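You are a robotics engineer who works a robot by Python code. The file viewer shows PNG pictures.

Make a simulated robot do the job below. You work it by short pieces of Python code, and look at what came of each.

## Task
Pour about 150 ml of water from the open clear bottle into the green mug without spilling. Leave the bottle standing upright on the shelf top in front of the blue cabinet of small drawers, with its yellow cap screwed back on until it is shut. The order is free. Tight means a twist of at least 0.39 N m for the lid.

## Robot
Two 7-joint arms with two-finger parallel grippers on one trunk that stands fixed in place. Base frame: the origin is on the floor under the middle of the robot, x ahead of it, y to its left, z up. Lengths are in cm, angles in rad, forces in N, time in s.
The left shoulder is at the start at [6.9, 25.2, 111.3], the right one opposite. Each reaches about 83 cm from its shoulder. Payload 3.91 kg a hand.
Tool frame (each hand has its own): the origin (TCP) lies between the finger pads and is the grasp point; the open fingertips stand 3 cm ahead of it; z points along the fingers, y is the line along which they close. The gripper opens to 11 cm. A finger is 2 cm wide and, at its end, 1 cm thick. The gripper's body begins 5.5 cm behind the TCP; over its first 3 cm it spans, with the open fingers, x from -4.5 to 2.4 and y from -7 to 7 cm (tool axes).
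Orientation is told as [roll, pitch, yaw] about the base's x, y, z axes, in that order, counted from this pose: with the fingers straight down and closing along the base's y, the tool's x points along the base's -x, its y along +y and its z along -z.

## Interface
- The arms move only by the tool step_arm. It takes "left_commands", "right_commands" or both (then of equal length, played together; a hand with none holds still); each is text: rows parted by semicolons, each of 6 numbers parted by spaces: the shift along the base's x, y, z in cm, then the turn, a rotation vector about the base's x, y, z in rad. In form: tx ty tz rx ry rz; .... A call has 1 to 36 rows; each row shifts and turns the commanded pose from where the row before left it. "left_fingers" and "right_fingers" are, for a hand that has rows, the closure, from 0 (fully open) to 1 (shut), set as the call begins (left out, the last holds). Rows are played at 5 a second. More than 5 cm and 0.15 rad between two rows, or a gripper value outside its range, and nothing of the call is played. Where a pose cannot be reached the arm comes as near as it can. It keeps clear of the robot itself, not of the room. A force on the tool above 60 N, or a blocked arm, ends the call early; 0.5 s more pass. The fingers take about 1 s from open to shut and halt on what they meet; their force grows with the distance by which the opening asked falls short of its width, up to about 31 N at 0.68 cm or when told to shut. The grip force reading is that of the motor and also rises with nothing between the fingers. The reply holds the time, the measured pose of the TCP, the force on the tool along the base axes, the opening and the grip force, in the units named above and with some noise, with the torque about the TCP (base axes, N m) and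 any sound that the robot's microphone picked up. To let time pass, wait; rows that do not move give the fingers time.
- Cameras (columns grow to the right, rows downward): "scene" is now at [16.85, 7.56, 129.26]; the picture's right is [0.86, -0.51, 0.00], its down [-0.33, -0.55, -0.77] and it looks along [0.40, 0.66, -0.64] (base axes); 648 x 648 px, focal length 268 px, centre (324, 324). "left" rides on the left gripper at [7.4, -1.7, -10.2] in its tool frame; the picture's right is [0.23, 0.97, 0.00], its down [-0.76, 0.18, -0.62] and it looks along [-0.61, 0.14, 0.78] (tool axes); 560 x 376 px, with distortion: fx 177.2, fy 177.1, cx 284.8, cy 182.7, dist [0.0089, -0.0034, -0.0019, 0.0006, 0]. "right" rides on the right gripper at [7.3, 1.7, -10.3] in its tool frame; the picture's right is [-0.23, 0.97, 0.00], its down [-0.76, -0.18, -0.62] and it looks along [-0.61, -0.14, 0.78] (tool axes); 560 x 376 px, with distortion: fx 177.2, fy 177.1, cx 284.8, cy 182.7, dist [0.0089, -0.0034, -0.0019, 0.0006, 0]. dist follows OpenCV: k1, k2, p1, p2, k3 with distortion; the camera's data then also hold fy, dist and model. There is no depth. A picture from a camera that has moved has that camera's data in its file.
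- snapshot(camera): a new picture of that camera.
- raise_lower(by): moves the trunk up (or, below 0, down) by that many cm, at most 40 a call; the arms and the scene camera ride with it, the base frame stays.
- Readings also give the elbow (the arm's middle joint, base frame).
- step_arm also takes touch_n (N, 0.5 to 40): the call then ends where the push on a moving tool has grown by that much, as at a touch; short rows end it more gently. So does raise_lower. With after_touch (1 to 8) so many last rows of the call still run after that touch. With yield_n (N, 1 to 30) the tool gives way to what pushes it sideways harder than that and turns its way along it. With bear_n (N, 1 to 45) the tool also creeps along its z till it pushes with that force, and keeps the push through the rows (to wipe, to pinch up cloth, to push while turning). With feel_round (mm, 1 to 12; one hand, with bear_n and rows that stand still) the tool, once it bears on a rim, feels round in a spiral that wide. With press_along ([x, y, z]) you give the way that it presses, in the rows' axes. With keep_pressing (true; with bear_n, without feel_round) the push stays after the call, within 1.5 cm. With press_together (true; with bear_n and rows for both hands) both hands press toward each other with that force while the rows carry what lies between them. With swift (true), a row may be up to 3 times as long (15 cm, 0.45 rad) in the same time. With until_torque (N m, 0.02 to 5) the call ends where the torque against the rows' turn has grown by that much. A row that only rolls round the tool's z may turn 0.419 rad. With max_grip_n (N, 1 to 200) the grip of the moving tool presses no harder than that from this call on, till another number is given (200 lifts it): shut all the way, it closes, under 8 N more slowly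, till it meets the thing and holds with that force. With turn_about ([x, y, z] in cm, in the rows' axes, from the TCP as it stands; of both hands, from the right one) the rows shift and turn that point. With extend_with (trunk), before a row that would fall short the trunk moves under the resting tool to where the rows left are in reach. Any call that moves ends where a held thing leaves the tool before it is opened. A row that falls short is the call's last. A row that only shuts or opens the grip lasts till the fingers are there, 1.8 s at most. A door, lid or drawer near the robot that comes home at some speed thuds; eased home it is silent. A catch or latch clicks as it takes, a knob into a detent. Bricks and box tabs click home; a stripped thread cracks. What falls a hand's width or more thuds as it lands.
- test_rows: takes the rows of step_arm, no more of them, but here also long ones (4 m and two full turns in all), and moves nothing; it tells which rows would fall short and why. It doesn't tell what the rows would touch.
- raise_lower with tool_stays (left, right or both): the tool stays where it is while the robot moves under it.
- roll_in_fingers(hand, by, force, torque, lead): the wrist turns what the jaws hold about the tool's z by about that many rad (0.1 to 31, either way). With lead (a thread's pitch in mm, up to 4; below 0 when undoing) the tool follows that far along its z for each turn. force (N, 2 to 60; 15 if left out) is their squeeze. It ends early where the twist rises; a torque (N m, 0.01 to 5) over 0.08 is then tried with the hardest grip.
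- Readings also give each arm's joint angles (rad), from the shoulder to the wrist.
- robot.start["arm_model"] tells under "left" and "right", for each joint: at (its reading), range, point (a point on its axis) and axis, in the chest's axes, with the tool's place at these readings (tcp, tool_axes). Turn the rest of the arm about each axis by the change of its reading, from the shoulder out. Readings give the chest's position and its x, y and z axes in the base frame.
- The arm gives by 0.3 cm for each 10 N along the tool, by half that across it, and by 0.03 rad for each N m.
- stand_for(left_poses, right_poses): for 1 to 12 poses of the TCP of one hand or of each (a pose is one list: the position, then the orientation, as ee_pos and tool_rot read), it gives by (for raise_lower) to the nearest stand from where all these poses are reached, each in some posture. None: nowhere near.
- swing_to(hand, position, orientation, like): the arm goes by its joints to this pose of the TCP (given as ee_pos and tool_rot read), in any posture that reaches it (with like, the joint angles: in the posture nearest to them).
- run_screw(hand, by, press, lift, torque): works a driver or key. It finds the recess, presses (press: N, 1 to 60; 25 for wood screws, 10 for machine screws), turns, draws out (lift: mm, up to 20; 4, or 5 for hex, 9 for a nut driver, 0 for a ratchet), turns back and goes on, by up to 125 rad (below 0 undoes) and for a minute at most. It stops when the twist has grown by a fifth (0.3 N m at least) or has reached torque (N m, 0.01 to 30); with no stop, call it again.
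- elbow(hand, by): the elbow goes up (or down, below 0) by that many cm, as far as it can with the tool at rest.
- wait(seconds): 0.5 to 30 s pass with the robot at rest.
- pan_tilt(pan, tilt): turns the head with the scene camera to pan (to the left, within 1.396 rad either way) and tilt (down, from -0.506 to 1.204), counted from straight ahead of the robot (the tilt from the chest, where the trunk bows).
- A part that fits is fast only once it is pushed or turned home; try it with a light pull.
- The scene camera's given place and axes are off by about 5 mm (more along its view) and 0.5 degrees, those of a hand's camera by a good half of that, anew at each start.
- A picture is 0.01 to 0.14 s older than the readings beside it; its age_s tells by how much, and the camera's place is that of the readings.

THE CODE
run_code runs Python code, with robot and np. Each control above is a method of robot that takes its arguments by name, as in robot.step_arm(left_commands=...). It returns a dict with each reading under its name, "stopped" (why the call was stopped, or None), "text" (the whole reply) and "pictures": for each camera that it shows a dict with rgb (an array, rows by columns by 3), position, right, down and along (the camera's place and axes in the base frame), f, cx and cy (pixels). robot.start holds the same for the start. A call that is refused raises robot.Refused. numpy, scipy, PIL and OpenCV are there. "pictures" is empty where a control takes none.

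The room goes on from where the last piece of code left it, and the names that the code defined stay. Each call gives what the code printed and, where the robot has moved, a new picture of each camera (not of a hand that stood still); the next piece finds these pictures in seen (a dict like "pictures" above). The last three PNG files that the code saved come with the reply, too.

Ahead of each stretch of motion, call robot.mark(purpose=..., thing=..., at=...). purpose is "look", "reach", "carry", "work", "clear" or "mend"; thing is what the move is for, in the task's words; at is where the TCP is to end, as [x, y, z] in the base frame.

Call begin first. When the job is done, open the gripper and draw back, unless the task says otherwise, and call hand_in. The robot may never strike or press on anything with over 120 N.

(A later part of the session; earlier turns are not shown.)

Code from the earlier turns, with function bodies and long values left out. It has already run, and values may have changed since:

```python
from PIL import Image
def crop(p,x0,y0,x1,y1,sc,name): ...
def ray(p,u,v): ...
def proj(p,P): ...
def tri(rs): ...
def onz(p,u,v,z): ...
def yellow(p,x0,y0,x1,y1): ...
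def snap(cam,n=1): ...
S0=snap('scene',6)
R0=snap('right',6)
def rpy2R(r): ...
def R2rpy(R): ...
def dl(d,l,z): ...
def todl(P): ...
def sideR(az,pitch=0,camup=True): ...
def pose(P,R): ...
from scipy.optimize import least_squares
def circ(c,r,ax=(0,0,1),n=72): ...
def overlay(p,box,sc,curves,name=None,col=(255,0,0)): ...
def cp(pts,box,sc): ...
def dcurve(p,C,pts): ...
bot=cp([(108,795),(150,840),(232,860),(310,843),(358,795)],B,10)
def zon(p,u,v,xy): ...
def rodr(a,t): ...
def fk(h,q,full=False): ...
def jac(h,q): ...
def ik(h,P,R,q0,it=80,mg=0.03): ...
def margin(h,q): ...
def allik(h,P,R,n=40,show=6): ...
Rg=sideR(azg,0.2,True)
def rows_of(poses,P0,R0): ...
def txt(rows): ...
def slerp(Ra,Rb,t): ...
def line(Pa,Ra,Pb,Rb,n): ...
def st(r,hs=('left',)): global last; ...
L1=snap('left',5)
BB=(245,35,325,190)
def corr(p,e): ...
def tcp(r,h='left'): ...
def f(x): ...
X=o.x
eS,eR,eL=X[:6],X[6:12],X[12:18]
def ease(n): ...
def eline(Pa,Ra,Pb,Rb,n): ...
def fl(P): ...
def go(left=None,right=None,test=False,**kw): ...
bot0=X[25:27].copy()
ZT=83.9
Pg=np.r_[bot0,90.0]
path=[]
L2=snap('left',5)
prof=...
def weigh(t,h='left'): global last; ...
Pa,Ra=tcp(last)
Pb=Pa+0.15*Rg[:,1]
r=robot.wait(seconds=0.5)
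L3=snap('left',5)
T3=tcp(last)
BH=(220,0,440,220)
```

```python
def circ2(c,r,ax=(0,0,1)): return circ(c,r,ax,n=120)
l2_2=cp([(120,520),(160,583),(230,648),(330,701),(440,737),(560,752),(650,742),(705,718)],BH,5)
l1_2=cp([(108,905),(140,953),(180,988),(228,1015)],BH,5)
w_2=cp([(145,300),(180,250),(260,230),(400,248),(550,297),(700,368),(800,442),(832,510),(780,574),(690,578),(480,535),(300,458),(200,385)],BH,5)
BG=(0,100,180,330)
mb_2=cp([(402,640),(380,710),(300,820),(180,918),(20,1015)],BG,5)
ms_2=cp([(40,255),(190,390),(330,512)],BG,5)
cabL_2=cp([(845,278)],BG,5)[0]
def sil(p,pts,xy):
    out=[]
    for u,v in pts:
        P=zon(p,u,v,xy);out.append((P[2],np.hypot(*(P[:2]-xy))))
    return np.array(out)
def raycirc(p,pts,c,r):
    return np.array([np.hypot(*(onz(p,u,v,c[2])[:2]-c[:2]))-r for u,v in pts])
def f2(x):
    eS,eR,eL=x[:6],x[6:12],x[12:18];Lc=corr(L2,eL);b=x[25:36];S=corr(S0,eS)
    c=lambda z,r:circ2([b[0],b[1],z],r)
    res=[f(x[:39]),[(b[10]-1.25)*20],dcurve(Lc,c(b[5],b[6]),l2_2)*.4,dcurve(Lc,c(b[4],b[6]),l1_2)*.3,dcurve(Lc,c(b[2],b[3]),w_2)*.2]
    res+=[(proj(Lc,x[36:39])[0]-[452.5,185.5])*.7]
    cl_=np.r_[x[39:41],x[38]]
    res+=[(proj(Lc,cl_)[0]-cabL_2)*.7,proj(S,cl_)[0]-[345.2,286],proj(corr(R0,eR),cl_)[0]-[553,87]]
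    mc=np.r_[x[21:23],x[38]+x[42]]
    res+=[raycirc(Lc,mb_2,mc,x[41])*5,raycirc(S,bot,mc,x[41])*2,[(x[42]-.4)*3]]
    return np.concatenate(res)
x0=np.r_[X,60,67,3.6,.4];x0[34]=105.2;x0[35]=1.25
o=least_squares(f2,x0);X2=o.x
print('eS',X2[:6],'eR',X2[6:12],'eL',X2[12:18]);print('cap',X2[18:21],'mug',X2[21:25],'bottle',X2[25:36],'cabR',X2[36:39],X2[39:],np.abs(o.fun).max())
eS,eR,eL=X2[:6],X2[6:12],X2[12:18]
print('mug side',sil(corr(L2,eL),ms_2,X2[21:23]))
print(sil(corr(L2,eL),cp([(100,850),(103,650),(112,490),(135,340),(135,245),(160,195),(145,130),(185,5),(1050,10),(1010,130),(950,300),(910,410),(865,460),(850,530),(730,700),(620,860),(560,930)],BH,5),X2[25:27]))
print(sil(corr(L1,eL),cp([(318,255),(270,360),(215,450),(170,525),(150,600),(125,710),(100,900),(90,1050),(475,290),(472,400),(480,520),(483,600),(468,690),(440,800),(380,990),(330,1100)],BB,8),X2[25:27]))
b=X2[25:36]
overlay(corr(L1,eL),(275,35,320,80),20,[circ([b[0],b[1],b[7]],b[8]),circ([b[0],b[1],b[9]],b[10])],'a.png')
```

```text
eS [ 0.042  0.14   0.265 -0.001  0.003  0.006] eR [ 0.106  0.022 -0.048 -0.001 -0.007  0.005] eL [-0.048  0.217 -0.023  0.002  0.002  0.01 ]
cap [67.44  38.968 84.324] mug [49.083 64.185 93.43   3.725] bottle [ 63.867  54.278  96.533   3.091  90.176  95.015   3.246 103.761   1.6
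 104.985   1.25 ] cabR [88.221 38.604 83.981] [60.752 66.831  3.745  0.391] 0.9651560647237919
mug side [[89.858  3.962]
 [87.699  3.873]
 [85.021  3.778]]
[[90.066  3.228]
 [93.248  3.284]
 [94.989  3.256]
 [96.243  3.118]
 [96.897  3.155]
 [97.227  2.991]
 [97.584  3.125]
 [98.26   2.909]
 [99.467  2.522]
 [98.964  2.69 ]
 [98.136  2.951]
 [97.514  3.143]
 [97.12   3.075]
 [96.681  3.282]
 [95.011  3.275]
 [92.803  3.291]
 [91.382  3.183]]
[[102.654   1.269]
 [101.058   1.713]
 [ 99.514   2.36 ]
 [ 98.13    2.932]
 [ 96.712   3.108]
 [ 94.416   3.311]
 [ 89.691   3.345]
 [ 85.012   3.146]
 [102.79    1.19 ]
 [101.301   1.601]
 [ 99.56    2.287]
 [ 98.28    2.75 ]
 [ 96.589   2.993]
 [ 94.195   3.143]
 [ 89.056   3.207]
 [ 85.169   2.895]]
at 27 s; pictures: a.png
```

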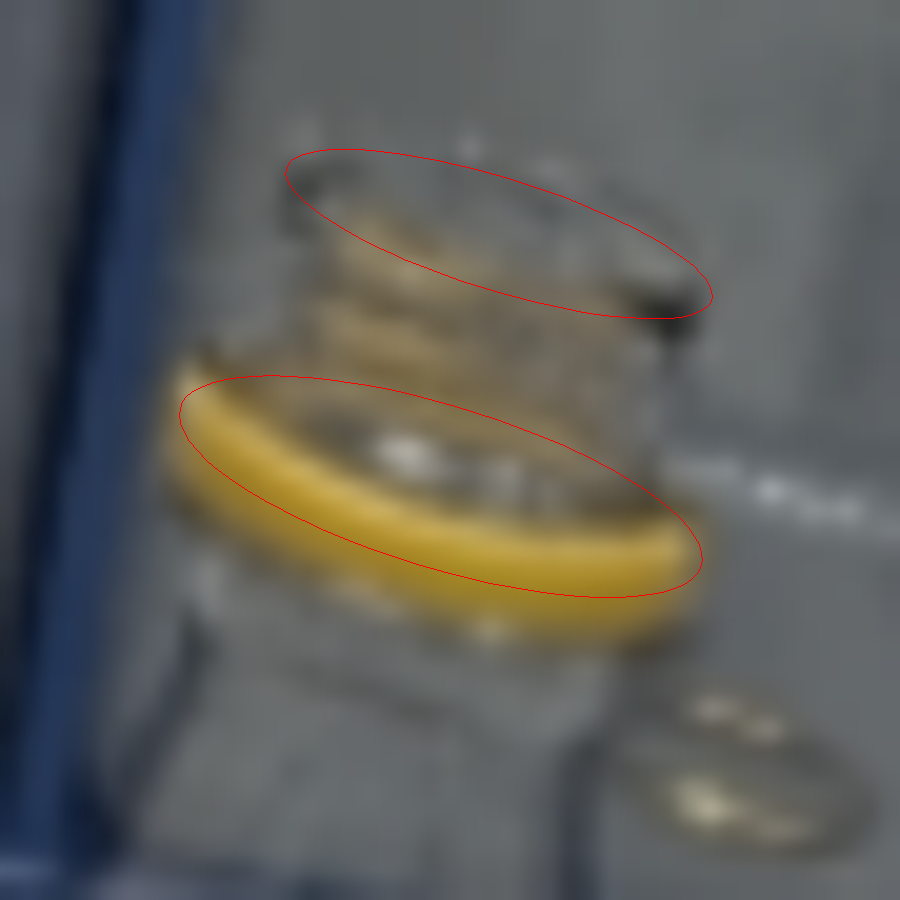

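```python
ZT=83.8;mug=np.array([49.05,64.15,93.45]);HB=21.3
prof=np.array([(0,2.5),(0.4,2.9),(1.3,3.15),(2,3.22),(11.2,3.22),(12.9,3.2),(13.35,3.03),(13.75,3.13),(14.4,2.9),(15.75,2.38),(17.4,1.66),(18.9,1.23),(21.3,1.23)])
g=np.mgrid[-3.3:3.3:0.08,-3.3:3.3:0.08,0.35:HB:0.08].reshape(3,-1).T
g=g+np.random.default_rng(0).uniform(-.04,.04,g.shape)
g=g[np.hypot(g[:,0],g[:,1])<np.interp(g[:,2],*prof.T)-0.11];dv=0.08**3
V0=(g[:,2]<12.73).sum()*dv;print('total',len(g)*dv,'V0',V0)
def Vrem(th,head=0):
    h=g[:,2]*np.cos(th)-g[:,0]*np.sin(th);return (h<HB*np.cos(th)-1.1*np.sin(th)+head).sum()*dv
for d in range(60,96,2):print(d,[round(Vrem(np.radians(d),h)) for h in(0,.3,.6,.9)])
Pt,Rt=T3
aT=Rt.T@[0,0,1.];bT=Rt.T@(np.r_[X2[25:27],ZT]-Pt);print('base in tool',bT,aT)
bT[1]=0;mT=bT+HB*aT
azp=np.radians(130);up_=np.array([np.cos(azp),np.sin(azp),0]);kp=np.cross([0,0,1],up_)
def pourpose(th,psi,back,hgt):
    Rk=rodr(kp,th);R=Rk@rodr([0,0,1],psi)@Rt
    lip=mug-back*up_+[0,0,hgt]
    return lip-1.1*(Rk@up_)-R@mT,R
box=np.array([[x,y,z] for x in(-4.5,2.4) for y in(-7,7) for z in(-5.5,-11)]+[[x,y,3] for x in(-1,1) for y in(-4.3,4.3)]+[[x,y,0] for x in(-1,1) for y in(-5,5)])
prof2=np.r_[prof[:-1],[(19.5,1.25),(19.55,1.65),(20.1,1.65),(20.15,1.35),(21.3,1.3)]]
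def botpts(P,R):
    return np.concatenate([circ(P+R@(bT+h*aT),np.interp(h,*prof2.T),R@aT,24) for h in np.arange(0,HB+.01,.3)])
mugpts=np.r_[circ(mug,4.0),[mug+[rr*np.cos(a),rr*np.sin(a),dz] for a in(-.3,-.1,.1) for rr,dz in[(4.5,-.7),(5.5,-.6),(6.5,-1),(7.3,-2.5)]]]
from scipy.spatial.distance import cdist
def clear(P,R):
    bp=botpts(P,R);gp=P+box@R.T
    return dict(mug=round(cdist(bp,mugpts).min(),1),gm=round(cdist(gp,mugpts).min(),1),tb=round(bp[:,2].min()-ZT,1),tg=round(gp[:,2].min()-ZT,1),cab=round(90-max((np.r_[bp,gp]@[.7071,.7071,0])),1))
q=np.array(last['left_joint angles'])
for d,hg in[(50,4.5),(60,3.6),(66,3.0),(70,2.7),(75,2.4),(80,2.2),(88,2.0)]:
    P,R=pourpose(np.radians(d),0.35,1.3,hg);q,e=ik('left',P,R,q);print(d,P.round(1),clear(P,R),q.round(2),fk('left',q,True)[2][[3,5]].round(0).tolist())
```

```text
total 483.1585280000001 V0 372.78208000000006
60 [474, 478, 480, 481]
62 [472, 477, 479, 481]
64 [468, 475, 479, 481]
66 [463, 471, 477, 481]
68 [457, 466, 474, 480]
70 [448, 460, 469, 477]
72 [437, 451, 463, 472]
74 [423, 439, 453, 465]
76 [404, 424, 441, 455]
78 [379, 402, 423, 441]
80 [344, 372, 398, 421]
82 [303, 333, 363, 391]
84 [259, 290, 322, 353]
86 [214, 246, 278, 310]
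88 [169, 200, 233, 265]
90 [126, 156, 187, 220]
92 [86, 114, 144, 175]
94 [51, 75, 103, 132]
base in tool [-6.035  0.042  1.385] [ 0.98   0.003 -0.199]
50 [57.7 53.6 89.1] {'mug': np.float64(0.7), 'gm': np.float64(7.2), 'tb': np.float64(-0.6), 'tg': np.float64(-0.5), 'cab': np.float64(7.2)} [ 1.22  1.2  -0.99  1.82  0.01 -1.26 -0.62] [[17.0, 55.0, 102.0], [45.0, 42.0, 96.0]]
60 [58.5 52.6 90.5] {'mug': np.float64(1.0), 'gm': np.float64(8.0), 'tb': np.float64(1.3), 'tg': np.float64(0.9), 'cab': np.float64(7.2)} [ 1.22  1.21 -0.95  1.84  0.03 -1.22 -0.5 ] [[17.0, 55.0, 102.0], [45.0, 42.0, 97.0]]
66 [58.9 52.1 91.3] {'mug': np.float64(1.1), 'gm': np.float64(8.5), 'tb': np.float64(2.5), 'tg': np.float64(1.9), 'cab': np.float64(7.3)} [ 1.21  1.21 -0.92  1.85  0.04 -1.19 -0.42] [[17.0, 55.0, 102.0], [45.0, 42.0, 98.0]]
70 [59.1 51.9 92. ] {'mug': np.float64(1.1), 'gm': np.float64(8.8), 'tb': np.float64(3.5), 'tg': np.float64(2.6), 'cab': np.float64(7.3)} [ 1.21  1.22 -0.9   1.86  0.05 -1.17 -0.37] [[17.0, 56.0, 102.0], [45.0, 42.0, 99.0]]
75 [59.3 51.7 93. ] {'mug': np.float64(1.2), 'gm': np.float64(9.1), 'tb': np.float64(4.9), 'tg': np.float64(3.8), 'cab': np.float64(7.3)} [ 1.2   1.23 -0.88  1.88  0.06 -1.14 -0.3 ] [[17.0, 56.0, 102.0], [44.0, 42.0, 99.0]]
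80 [59.5 51.5 94.1] {'mug': np.float64(1.3), 'gm': np.float64(9.5), 'tb': np.float64(6.4), 'tg': np.float64(5.1), 'cab': np.float64(7.3)} [ 1.19  1.24 -0.85  1.89  0.07 -1.11 -0.23] [[17.0, 56.0, 103.0], [44.0, 42.0, 100.0]]
88 [59.5 51.5 96.1] {'mug': np.float64(1.6), 'gm': np.float64(10.1), 'tb': np.float64(8.9), 'tg': np.float64(7.2), 'cab': np.float64(7.2)} [ 1.18  1.27 -0.81  1.91  0.09 -1.07 -0.12] [[16.0, 56.0, 103.0], [44.0, 43.0, 102.0]]
at 27 s; pictures: none, as the robot has not moved
```

```python
PSI=0.3
def hgt_of(d): return np.interp(d,[60,66,70,75,80,88,95],[6.0,4.4,3.5,2.6,2.2,2.0,2.0])
Pe,Re=pourpose(np.radians(62),PSI,1.3,hgt_of(62))
Pa,Ra=tcp(last)
path=[]
N=26
for i in range(1,N+1):
    t=i/N;sm=lambda x:3*np.clip(x,0,1)**2-2*np.clip(x,0,1)**3
    a=sm((t-0.12)/0.88);P=Pa+(Pe-Pa)*a;P[2]=Pa[2]+(Pe[2]-Pa[2])*sm(t/0.3)
    R=rodr(kp,np.radians(62)*a)@rodr([0,0,1],PSI*a)@Rt;path.append((P,R))
for P,R in path[2::4]+path[-1:]:print(P.round(1),{k:float(v) for k,v in clear(P,R).items()})
go(path,test=True)
robot.mark(purpose='carry',thing='open clear bottle',at=fl(Pe))
r=go(path)
F0=weigh(8)
L4=snap('left',3);S4=snap('scene',4)
crop(L4,*BH,5,'a.png')
P,R=tcp(last)
BV=(270,220,420,330)
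overlay(corr(S4,eS),BV,8,[circ(mug,3.7),circ(P+R@mT,1.2,R@aT)],'b.png')
```

```text
[63.7 54.2 90.9] {'mug': 7.8, 'gm': 5.8, 'tb': 0.9, 'tg': 3.8, 'cab': 2.9}
[63.3 54.1 92.7] {'mug': 7.7, 'gm': 5.9, 'tb': 2.6, 'tg': 5.0, 'cab': 3.4}
[62.3 53.7 92.8] {'mug': 7.3, 'gm': 5.2, 'tb': 2.4, 'tg': 3.9, 'cab': 4.4}
[61.1 53.3 92.8] {'mug': 6.0, 'gm': 5.6, 'tb': 2.5, 'tg': 2.9, 'cab': 5.5}
[59.8 52.8 92.8] {'mug': 4.3, 'gm': 6.2, 'tb': 3.0, 'tg': 2.6, 'cab': 6.6}
[58.9 52.5 92.8] {'mug': 2.8, 'gm': 6.9, 'tb': 3.6, 'tg': 2.8, 'cab': 7.3}
[58.7 52.4 92.8] {'mug': 2.4, 'gm': 7.1, 'tb': 3.8, 'tg': 2.9, 'cab': 7.4}
every row is in reach
t 32.5 stopped None chest [5.0, 0.02, 112.04]
   left_ee_pos [58.66, 52.45, 92.72]
   left_tool_rot [1.219, 0.426, -1.083]
   left_contact_force [0.6, -0.5, -4.2]
   left_ft_torque [0.0, -0.05, -0.03]
   left_grip_width 6.04
   left_gripper_force 17.8
   left_joint angles [1.241, 1.236, -0.949, 1.878, 0.016, -1.203, -0.471]
   left_elbow [17.17, 55.92, 102.7]
   left joints allow a turn about the tool's z of [2.618, -5.585]
mean left [-0.02, -0.04, -3.82] t 40.5 {}
at 40 s; pictures: scene, left, a.png, b.png
```

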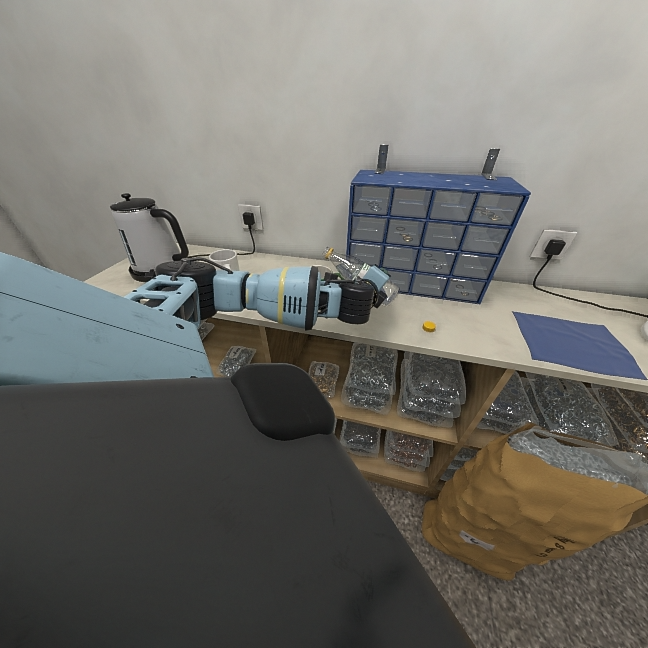

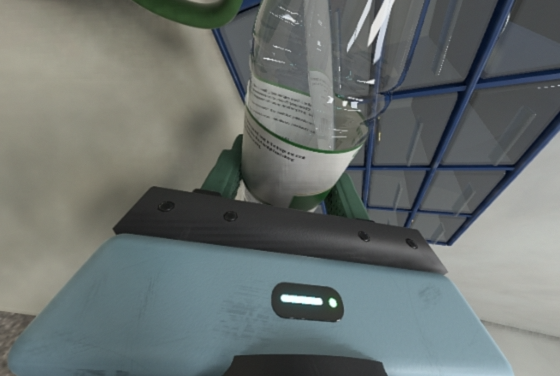

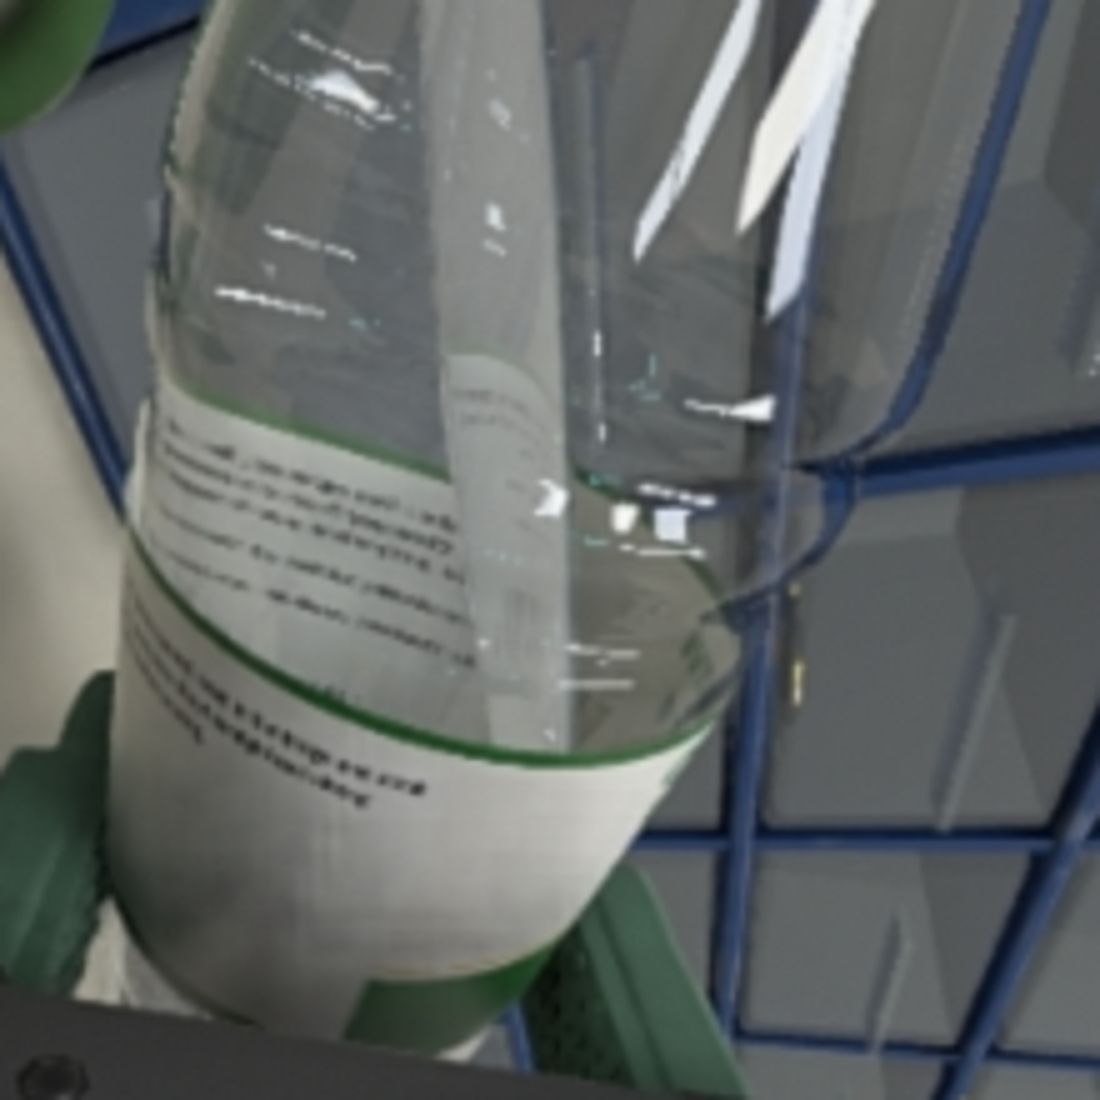

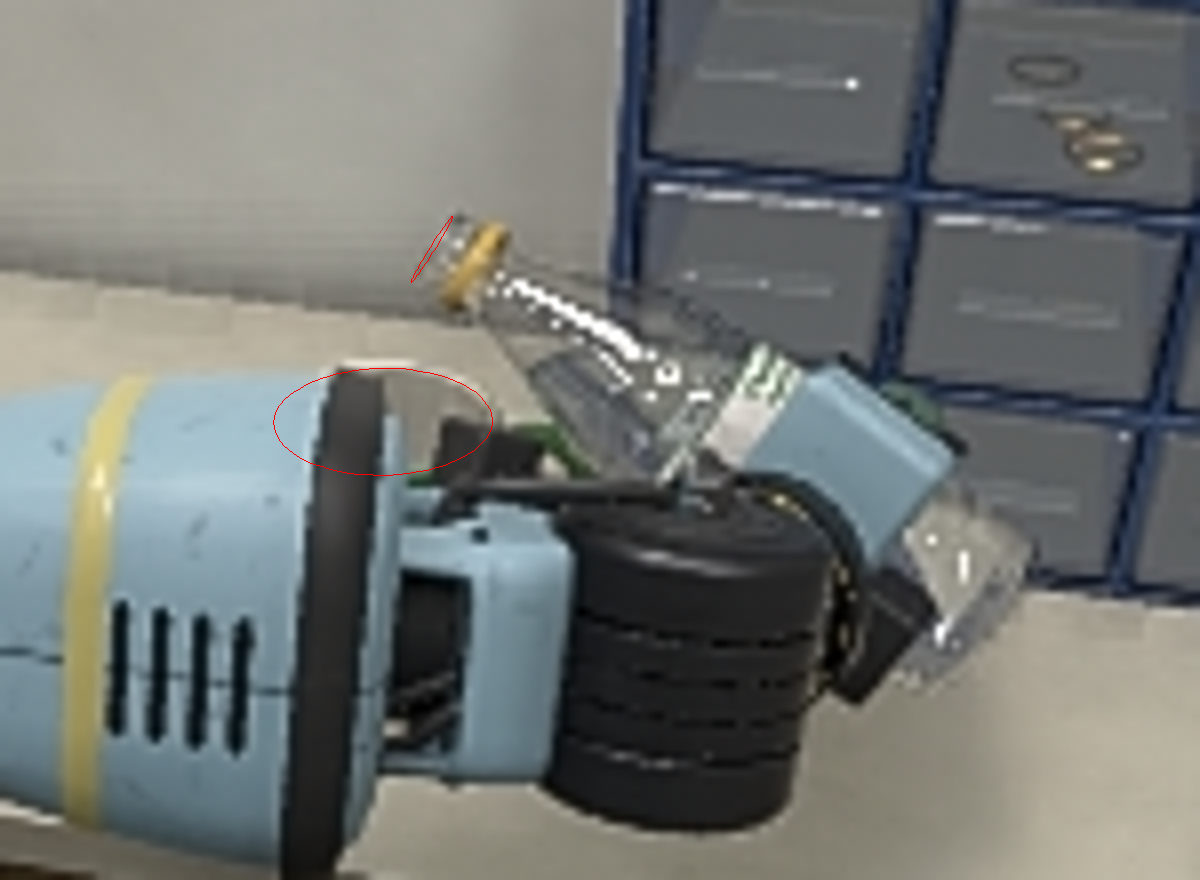

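```python
def psi_of(d): return np.interp(d,[62,74,82,90],[0.3,0.14,0.0,-0.05])
def back_of(d): return np.interp(d,[62,74,82],[1.3,1.3,1.6])
def pp(d): return pourpose(np.radians(d),psi_of(d),back_of(d),hgt_of(d))
def tilt_now(r=None):
    P,R=tcp(r or last);a=R@aT;th=np.arccos(a[2]);u=np.r_[a[:2]/np.linalg.norm(a[:2]),0]
    lip=P+R@mT+1.1*(u*np.cos(th)-np.array([0,0,1])*np.sin(th));return np.degrees(th),lip-mug
for d in[66,70,74,78,82,86,90]:print(d,{k:float(v) for k,v in clear(*pp(d)).items()})
path=[pp(62+12*t) for t in ease(9)]
robot.mark(purpose='work',thing='open clear bottle',at=fl(path[-1][0]))
r=go(path);print(tilt_now())
F1=weigh(6)
L5=snap('left',3);S5=snap('scene',4);T5=tcp(last)
def levelcurve(P,R,V):
    a=R@aT;th=np.arccos(a[2]);u=np.r_[a[:2]/np.linalg.norm(a[:2]),0];e1=u*np.cos(th)-np.array([0,0,1])*np.sin(th);e2=np.cross(a,e1)
    h=g[::7,2]*np.cos(th)-g[::7,0]*np.sin(th);lv=np.quantile(h,V/(len(g)*dv))
    hs=np.arange(8,HB,0.1);x=(hs*np.cos(th)-lv)/np.sin(th);rr=np.interp(hs,*prof.T)-0.11;ok=np.abs(x)<rr
    y=np.sqrt(rr[ok]**2-x[ok]**2);c=P+R@bT+np.outer(hs[ok],a)+np.outer(x[ok],e1)
    return [c+np.outer(y,e2),c-np.outer(y,e2)]
P,R=T5
overlay(corr(L5,eL),BH,5,levelcurve(P,R,372),'a.png')
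overlay(corr(S5,eS),BV,8,[circ(mug,3.7),circ(P+R@mT,1.2,R@aT)],'b.png')
```

```text
66 {'mug': 2.0, 'gm': 7.8, 'tb': 3.9, 'tg': 2.5, 'cab': 7.6}
70 {'mug': 1.7, 'gm': 8.3, 'tb': 4.3, 'tg': 2.3, 'cab': 7.6}
74 {'mug': 1.5, 'gm': 8.8, 'tb': 4.9, 'tg': 2.3, 'cab': 7.6}
78 {'mug': 1.4, 'gm': 9.2, 'tb': 5.9, 'tg': 2.6, 'cab': 7.6}
82 {'mug': 1.5, 'gm': 9.7, 'tb': 7.0, 'tg': 3.1, 'cab': 7.6}
86 {'mug': 1.7, 'gm': 10.0, 'tb': 8.3, 'tg': 3.8, 'cab': 7.7}
90 {'mug': 1.7, 'gm': 10.2, 'tb': 9.5, 'tg': 4.7, 'cab': 7.7}
t 42.5 stopped None chest [4.99, 0.03, 112.04]
   left_ee_pos [59.46, 51.81, 93.06]
   left_tool_rot [1.407, 0.253, -1.079]
   left_contact_force [1.0, 0.2, -3.2]
   left_ft_torque [-0.06, -0.02, 0.01]
   left_grip_width 6.04
   left_gripper_force 18.1
   left_joint angles [1.143, 1.237, -0.916, 1.869, -0.234, -1.08, -0.168]
   left_elbow [16.15, 56.08, 101.74]
   left joints allow a turn about the tool's z of [2.967, -5.585]
(np.float64(73.78501521491397), array([ 1.009, -0.887,  2.772]))
mean left [0.1, 0.05, -3.71] t 48.6 {}
at 49 s; pictures: scene, left, a.png, b.png
```

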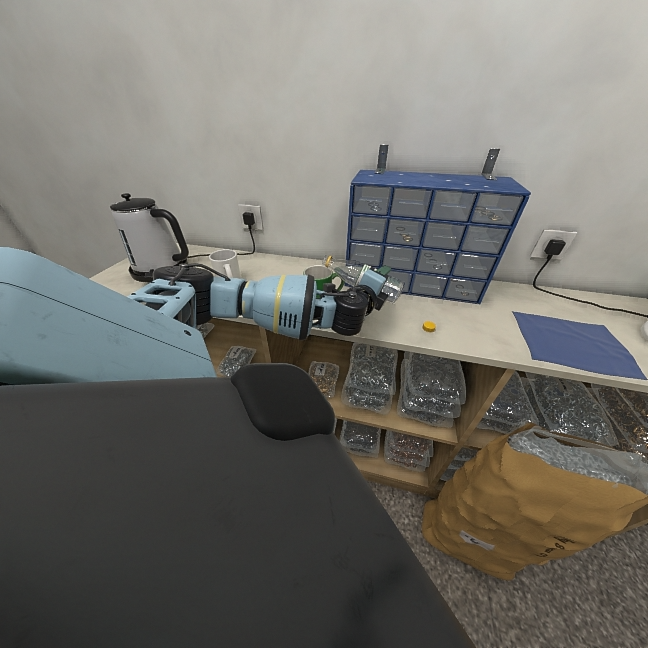

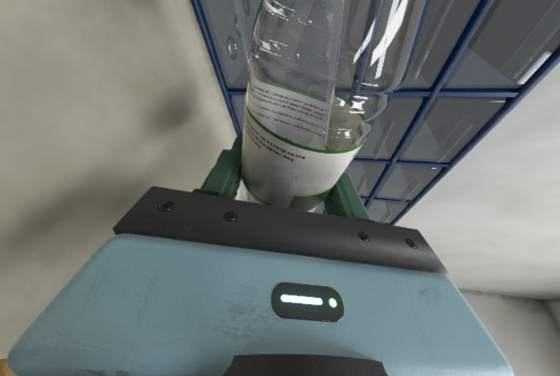

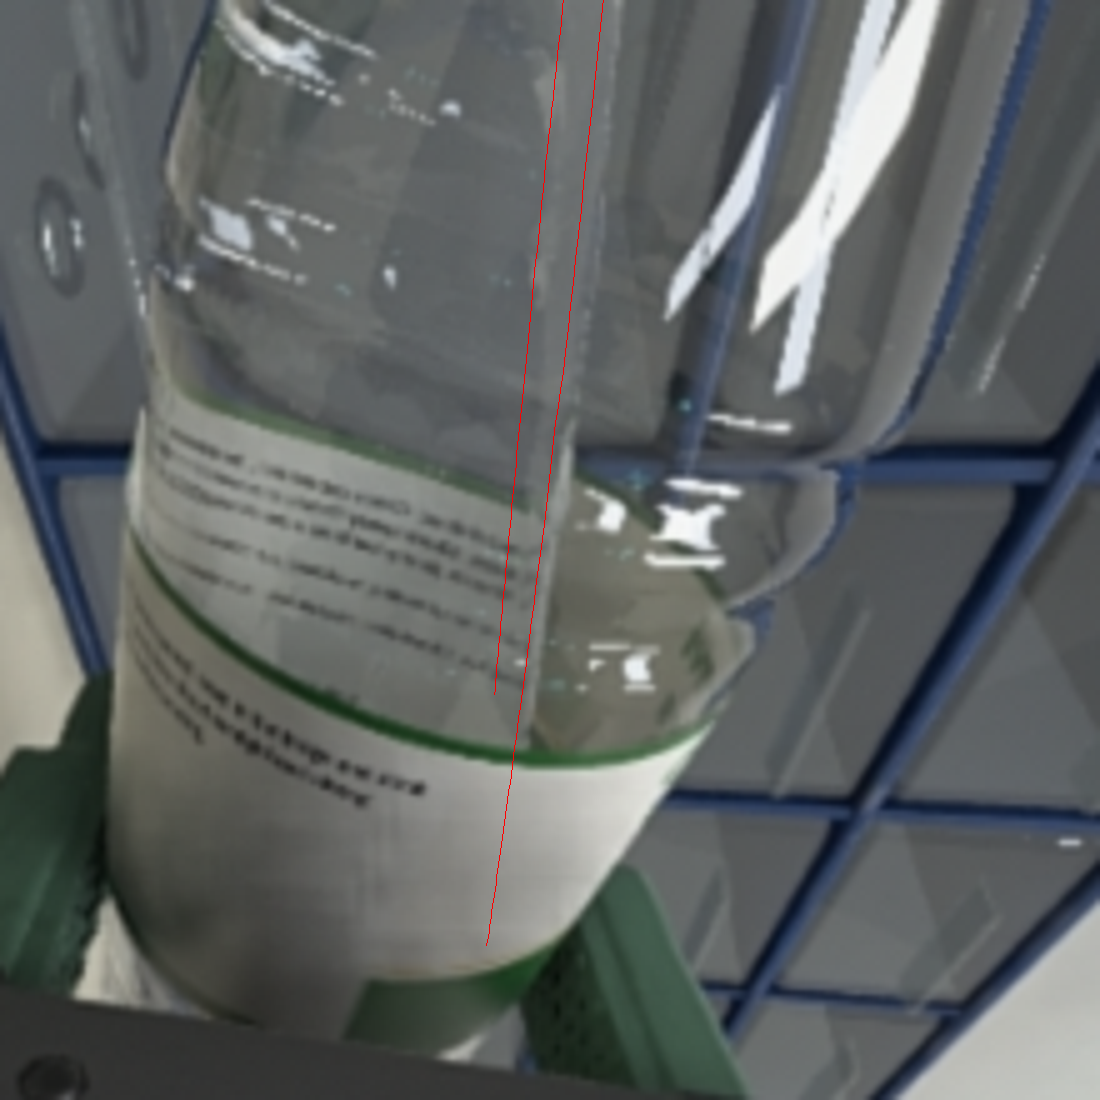

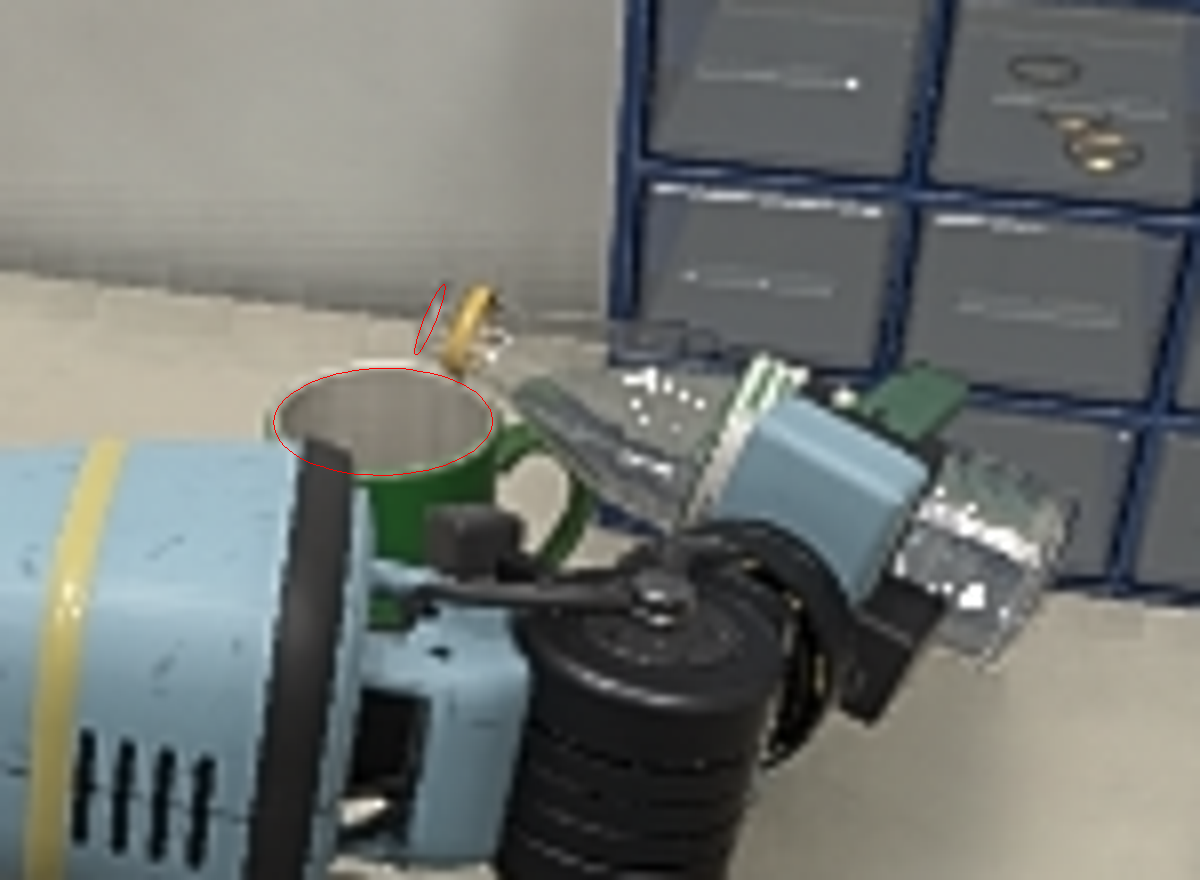

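```python
def back_of(d): return np.interp(d,[62,74,82],[1.3,1.3,1.3])
LOG=[]
def rec(r):
    l=robot.snapshot(camera='left');sc=robot.snapshot(camera='scene')
    LOG.append(dict(t=r['time'],r=r,L=l['pictures']['left'],S=sc['pictures']['scene'],F=r.get('left_mean force',r['left_contact_force'])[2]))
    print(r['time'],round(tilt_now(r)[0],2),LOG[-1]['F'])
path=[pp(74+11*t) for t in ease(15)]
robot.mark(purpose='work',thing='water into the green mug',at=fl(path[-1][0]))
r=go(path);rec(r);print(tilt_now())
for i in range(2):
    last=robot.wait(seconds=0.8);rec(last)
if np.mean([a['F'] for a in LOG[-2:]])>-2.25:
    r=go([pp(85-9*t) for t in ease(3)]);print('cut')
print(last['text'])
def mosaic(items,Vs=(372,300,260,220)):
    BW=(260,0,380,170);ims=[];ims2=[]
    for a in items:
        P,R=tcp(a['r']);ims.append(np.array(overlay(corr(a['L'],eL),BW,4,[levelcurve(P,R,V)[0][10:32] for V in Vs])))
        ims2.append(np.array(overlay(a['S'],(295,245,355,295),8,[])))
    Image.fromarray(np.hstack(ims)).save('a.png');Image.fromarray(np.hstack(ims2)).save('b.png')
mosaic(LOG)
```

```text
t 52.0 stopped None chest [4.99, 0.02, 112.04]
   left_ee_pos [59.5, 51.27, 95.39]
   left_tool_rot [1.615, 0.09, -1.071]
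   left_contact_force [-0.2, 0.2, -3.0]
   left_ft_torque [-0.06, -0.09, 0.01]
   left_grip_width 6.04
   left_gripper_force 17.2
   left_joint angles [1.065, 1.223, -0.866, 1.862, -0.506, -1.065, 0.126]
   left_elbow [15.69, 55.73, 100.83]
   left joints allow a turn about the tool's z of [3.316, -5.585]
52.0 85.3 -3.0
(np.float64(85.3036311972345), array([ 0.794, -1.208,  2.106]))
53.2 85.3 -3.28
54.5 85.3 -3.25
time: 54.5
left_ee_pos: [59.5, 51.29, 95.41]
left_tool_rot: [1.615, 0.09, -1.071]
left_contact_force: [0.9, -0.1, -3.1]
left_mean force: [-0.18, -0.31, -3.25]
left_ft_torque: [-0.06, -0.05, 0.01]
left_grip_width: 6.04
left_gripper_force: 17.4
left_joint angles: [1.066, 1.223, -0.866, 1.861, -0.506, -1.065, 0.126]
left_elbow: [15.69, 55.73, 100.83]
right_ee_pos: [43.11, 1.77, 123.82]
right_tool_rot: [-0.001, 0.0, 0.001]
right_contact_force: [-0.8, -0.1, 0.4]
right_mean force: [-0.14, -0.04, 0.06]
right_ft_torque: [-0.01, 0.04, 0.0]
right_grip_width: 11.0
right_gripper_force: 0.1
right_joint angles: [2.592, 0.063, -1.26, 1.265, -1.134, 2.014, -1.758]
right_elbow: [35.51, -24.67, 128.39]
trunk travel left (down, up): [-37.7, 13.7]
chest position: [4.98, 0.02, 112.04]
chest axes: [[0.8756, -0.0001, -0.483], [0.0, 1.0, -0.0002], [0.483, 0.0002, 0.8756]]
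head pan, tilt: [1.031, 0.689]
at 55 s; pictures: scene, left, a.png, b.png
```

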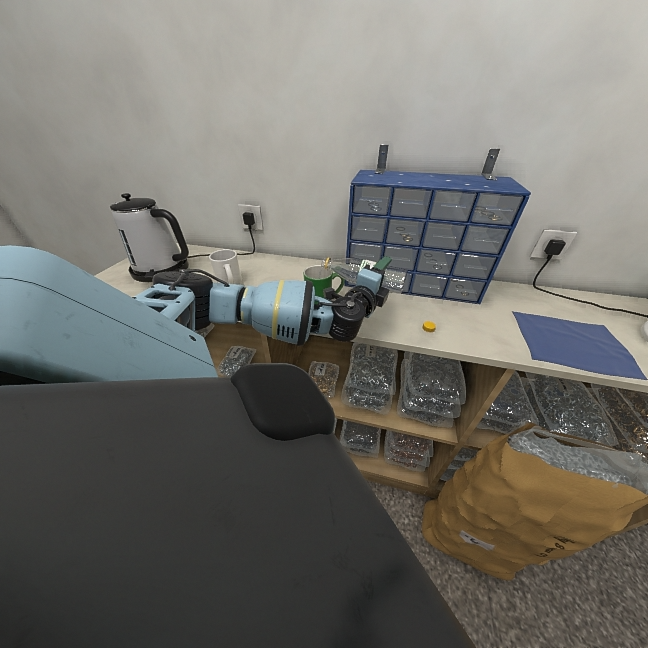

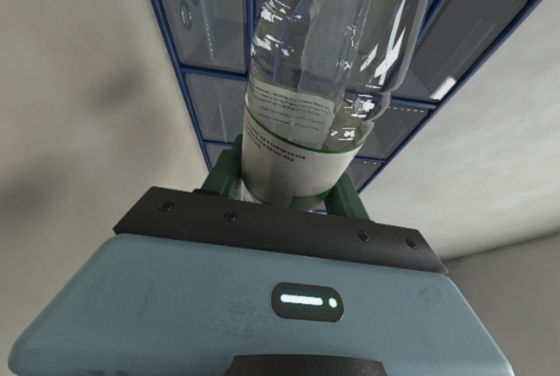

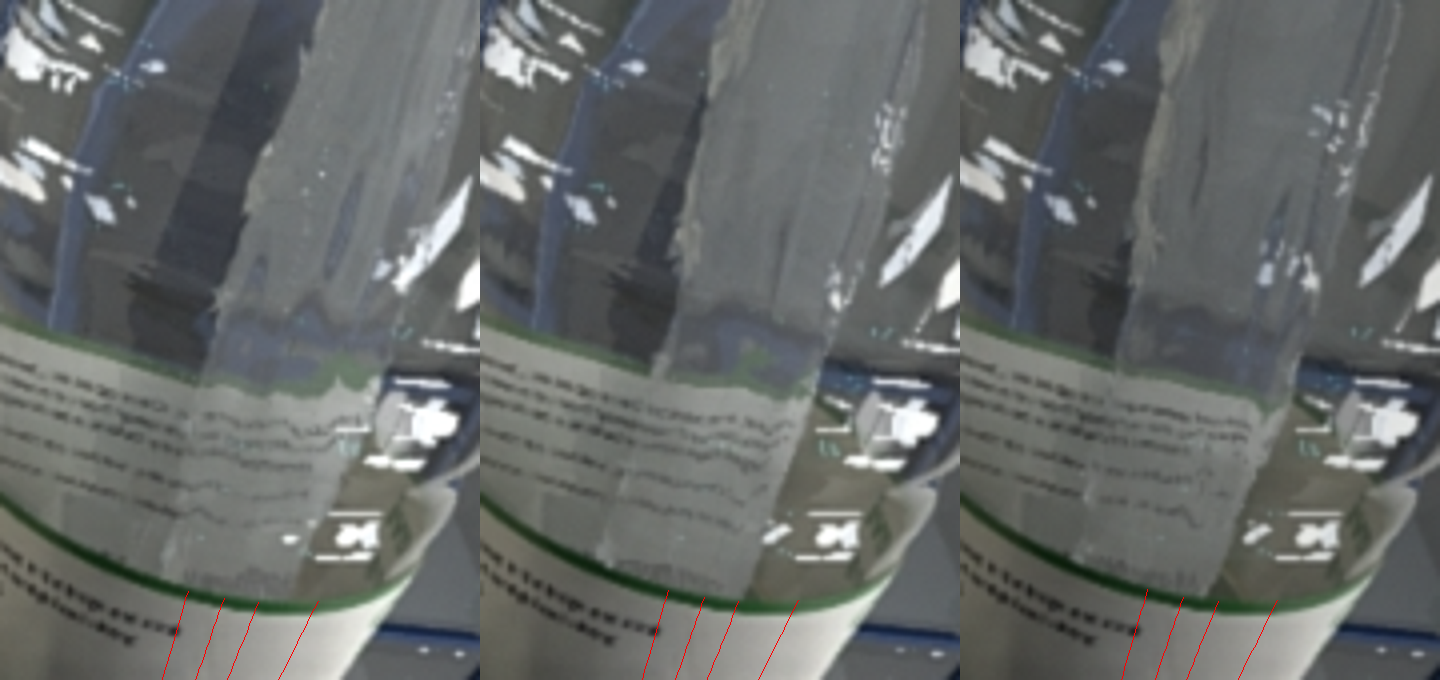

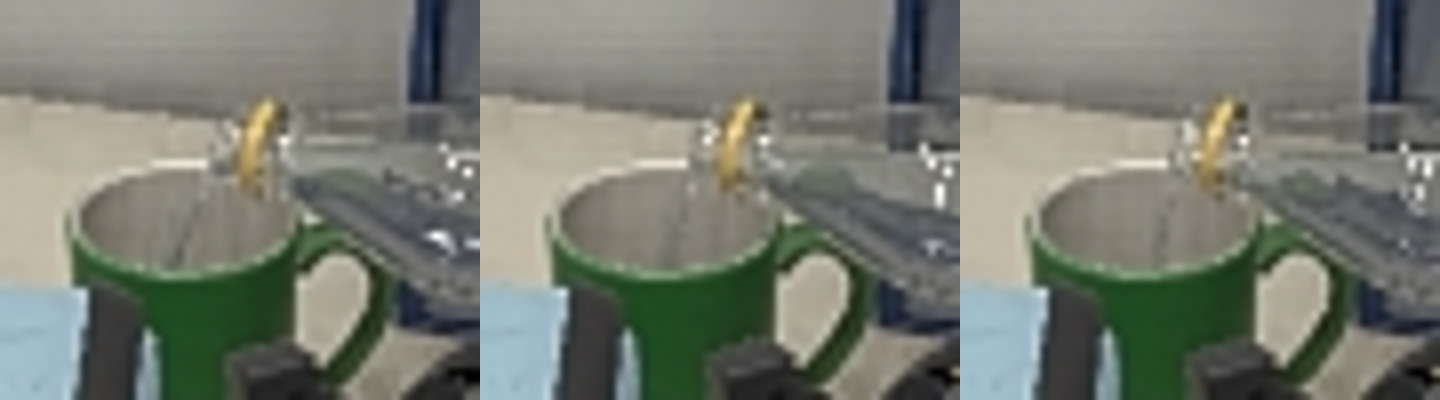

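```python
from scipy.ndimage import map_coordinates
gs=g[np.random.default_rng(1).choice(len(g),60000,replace=False)];VT=len(g)*dv
def gauge(p,r):
    P,R=tcp(r);pc=corr(p,eL);a=R@aT;th=np.arccos(a[2]);u=np.r_[a[:2]/np.linalg.norm(a[:2]),0];e1=u*np.cos(th)-np.array([0,0,1])*np.sin(th);e2=np.cross(a,e1)
    hs=np.linspace(11.45,12.7,25);rr=np.interp(hs,*prof.T)-0.11;img=p['rgb'][...,2].astype(float).clip(0,135)
    lvs=12*np.cos(th)+np.arange(-1,2,0.015)
    x=(hs[None]*np.cos(th)-lvs[:,None])/np.sin(th);y=np.sqrt(rr**2-x**2)
    C=P+R@bT+hs[None,:,None]*a+x[...,None]*e1+y[...,None]*e2
    q=proj(pc,C.reshape(-1,3))
    sc=sum(map_coordinates(img,[q[:,1],q[:,0]-k],order=1)-map_coordinates(img,[q[:,1],q[:,0]+k],order=1) for k in(1,2,3)).reshape(len(lvs),-1).mean(1)
    i=sc.argmax();return round(float(((gs[:,2]*np.cos(th)-gs[:,0]*np.sin(th))<lvs[i]).mean()*VT)),round(float(sc[i]))
last=robot.wait(seconds=1);rec(last)
print(gauge(L5,{'left_ee_pos':T5[0],'left_tool_rot':R2rpy(T5[1])}))
for a in LOG:print(a['t'],gauge(a['L'],a['r']))
mosaic(LOG[-2:])
```

```text
58.3 85.3 -2.88
(378, 91)
52.0 (332, 83)
53.2 (407, 82)
54.5 (287, 97)
58.3 (262, 138)
at 59 s; pictures: scene, a.png, b.png
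```

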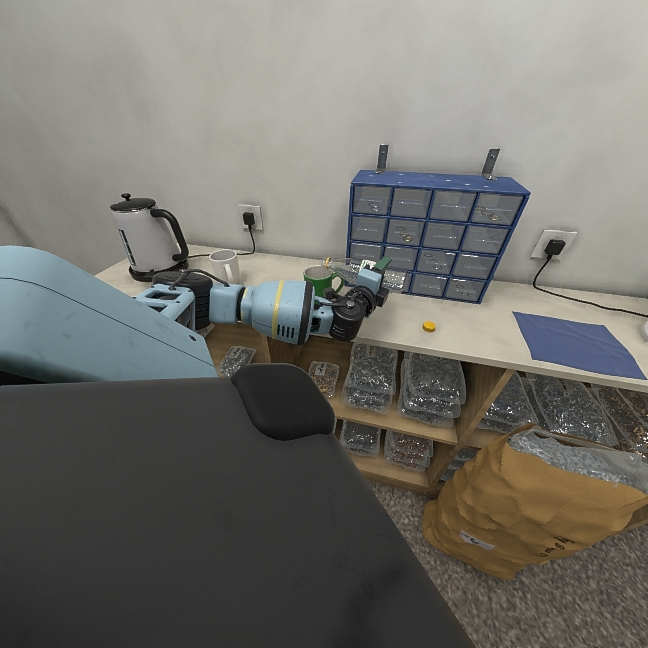

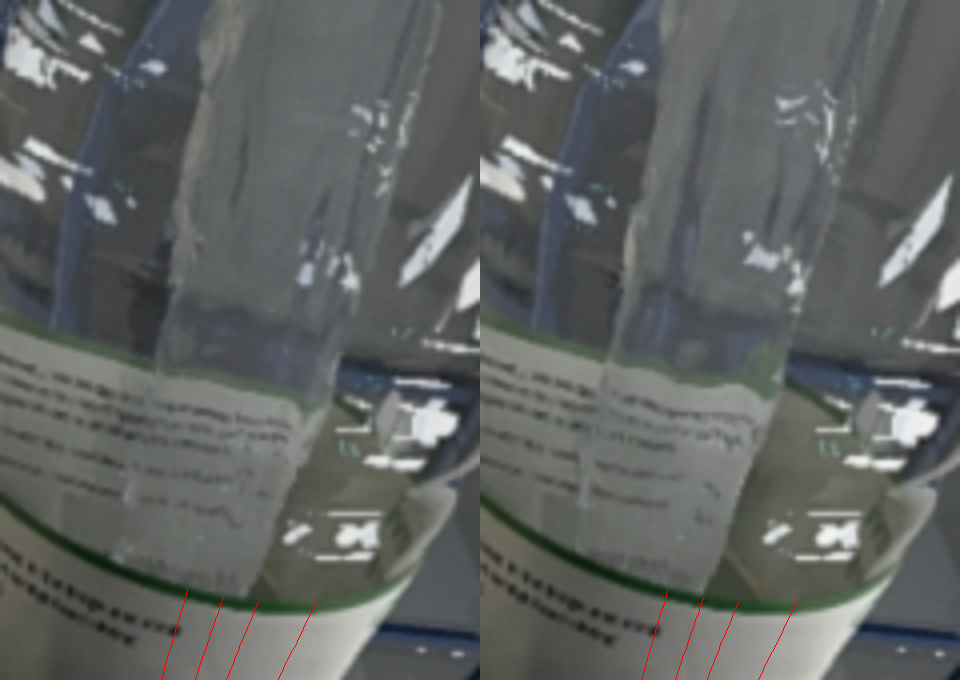

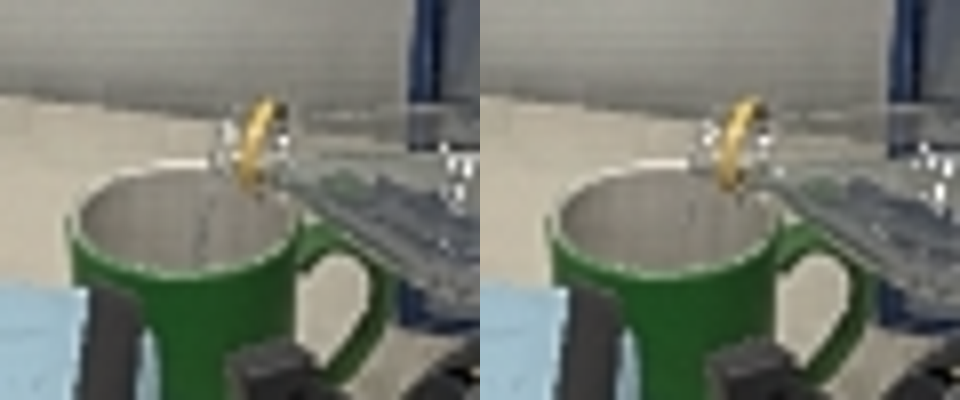

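```python
def relrows(ds,d0):
    return txt(rows_of([pp(d) for d in ds],*pp(d0)))
r=robot.step_arm(left_commands=relrows([85.4,85.8],85));st(r);print(tilt_now())
for i in range(3):
    last=robot.wait(seconds=2.5);rec(last);print(gauge(LOG[-1]['L'],last))
mosaic(LOG[-3:])
```

```text
t 61.9 stopped None chest [4.98, 0.02, 112.04]
   left_ee_pos [59.61, 51.32, 95.71]
   left_tool_rot [1.625, 0.079, -1.07]
   left_contact_force [0.3, 0.6, -3.1]
   left_ft_torque [-0.01, -0.01, -0.03]
   left_grip_width 6.04
   left_gripper_force 17.4
   left_joint angles [1.063, 1.222, -0.86, 1.859, -0.52, -1.066, 0.141]
   left_elbow [15.75, 55.58, 100.56]
   left joints allow a turn about the tool's z of [3.316, -5.585]
(np.float64(86.03528462939327), array([ 0.895, -1.165,  2.234]))
64.5 86.15 -2.71
(222, 130)
67.5 86.15 -2.71
(219, 139)
70.4 86.15 -2.5
(219, 138)
at 70 s; pictures: scene, a.png, b.png
```

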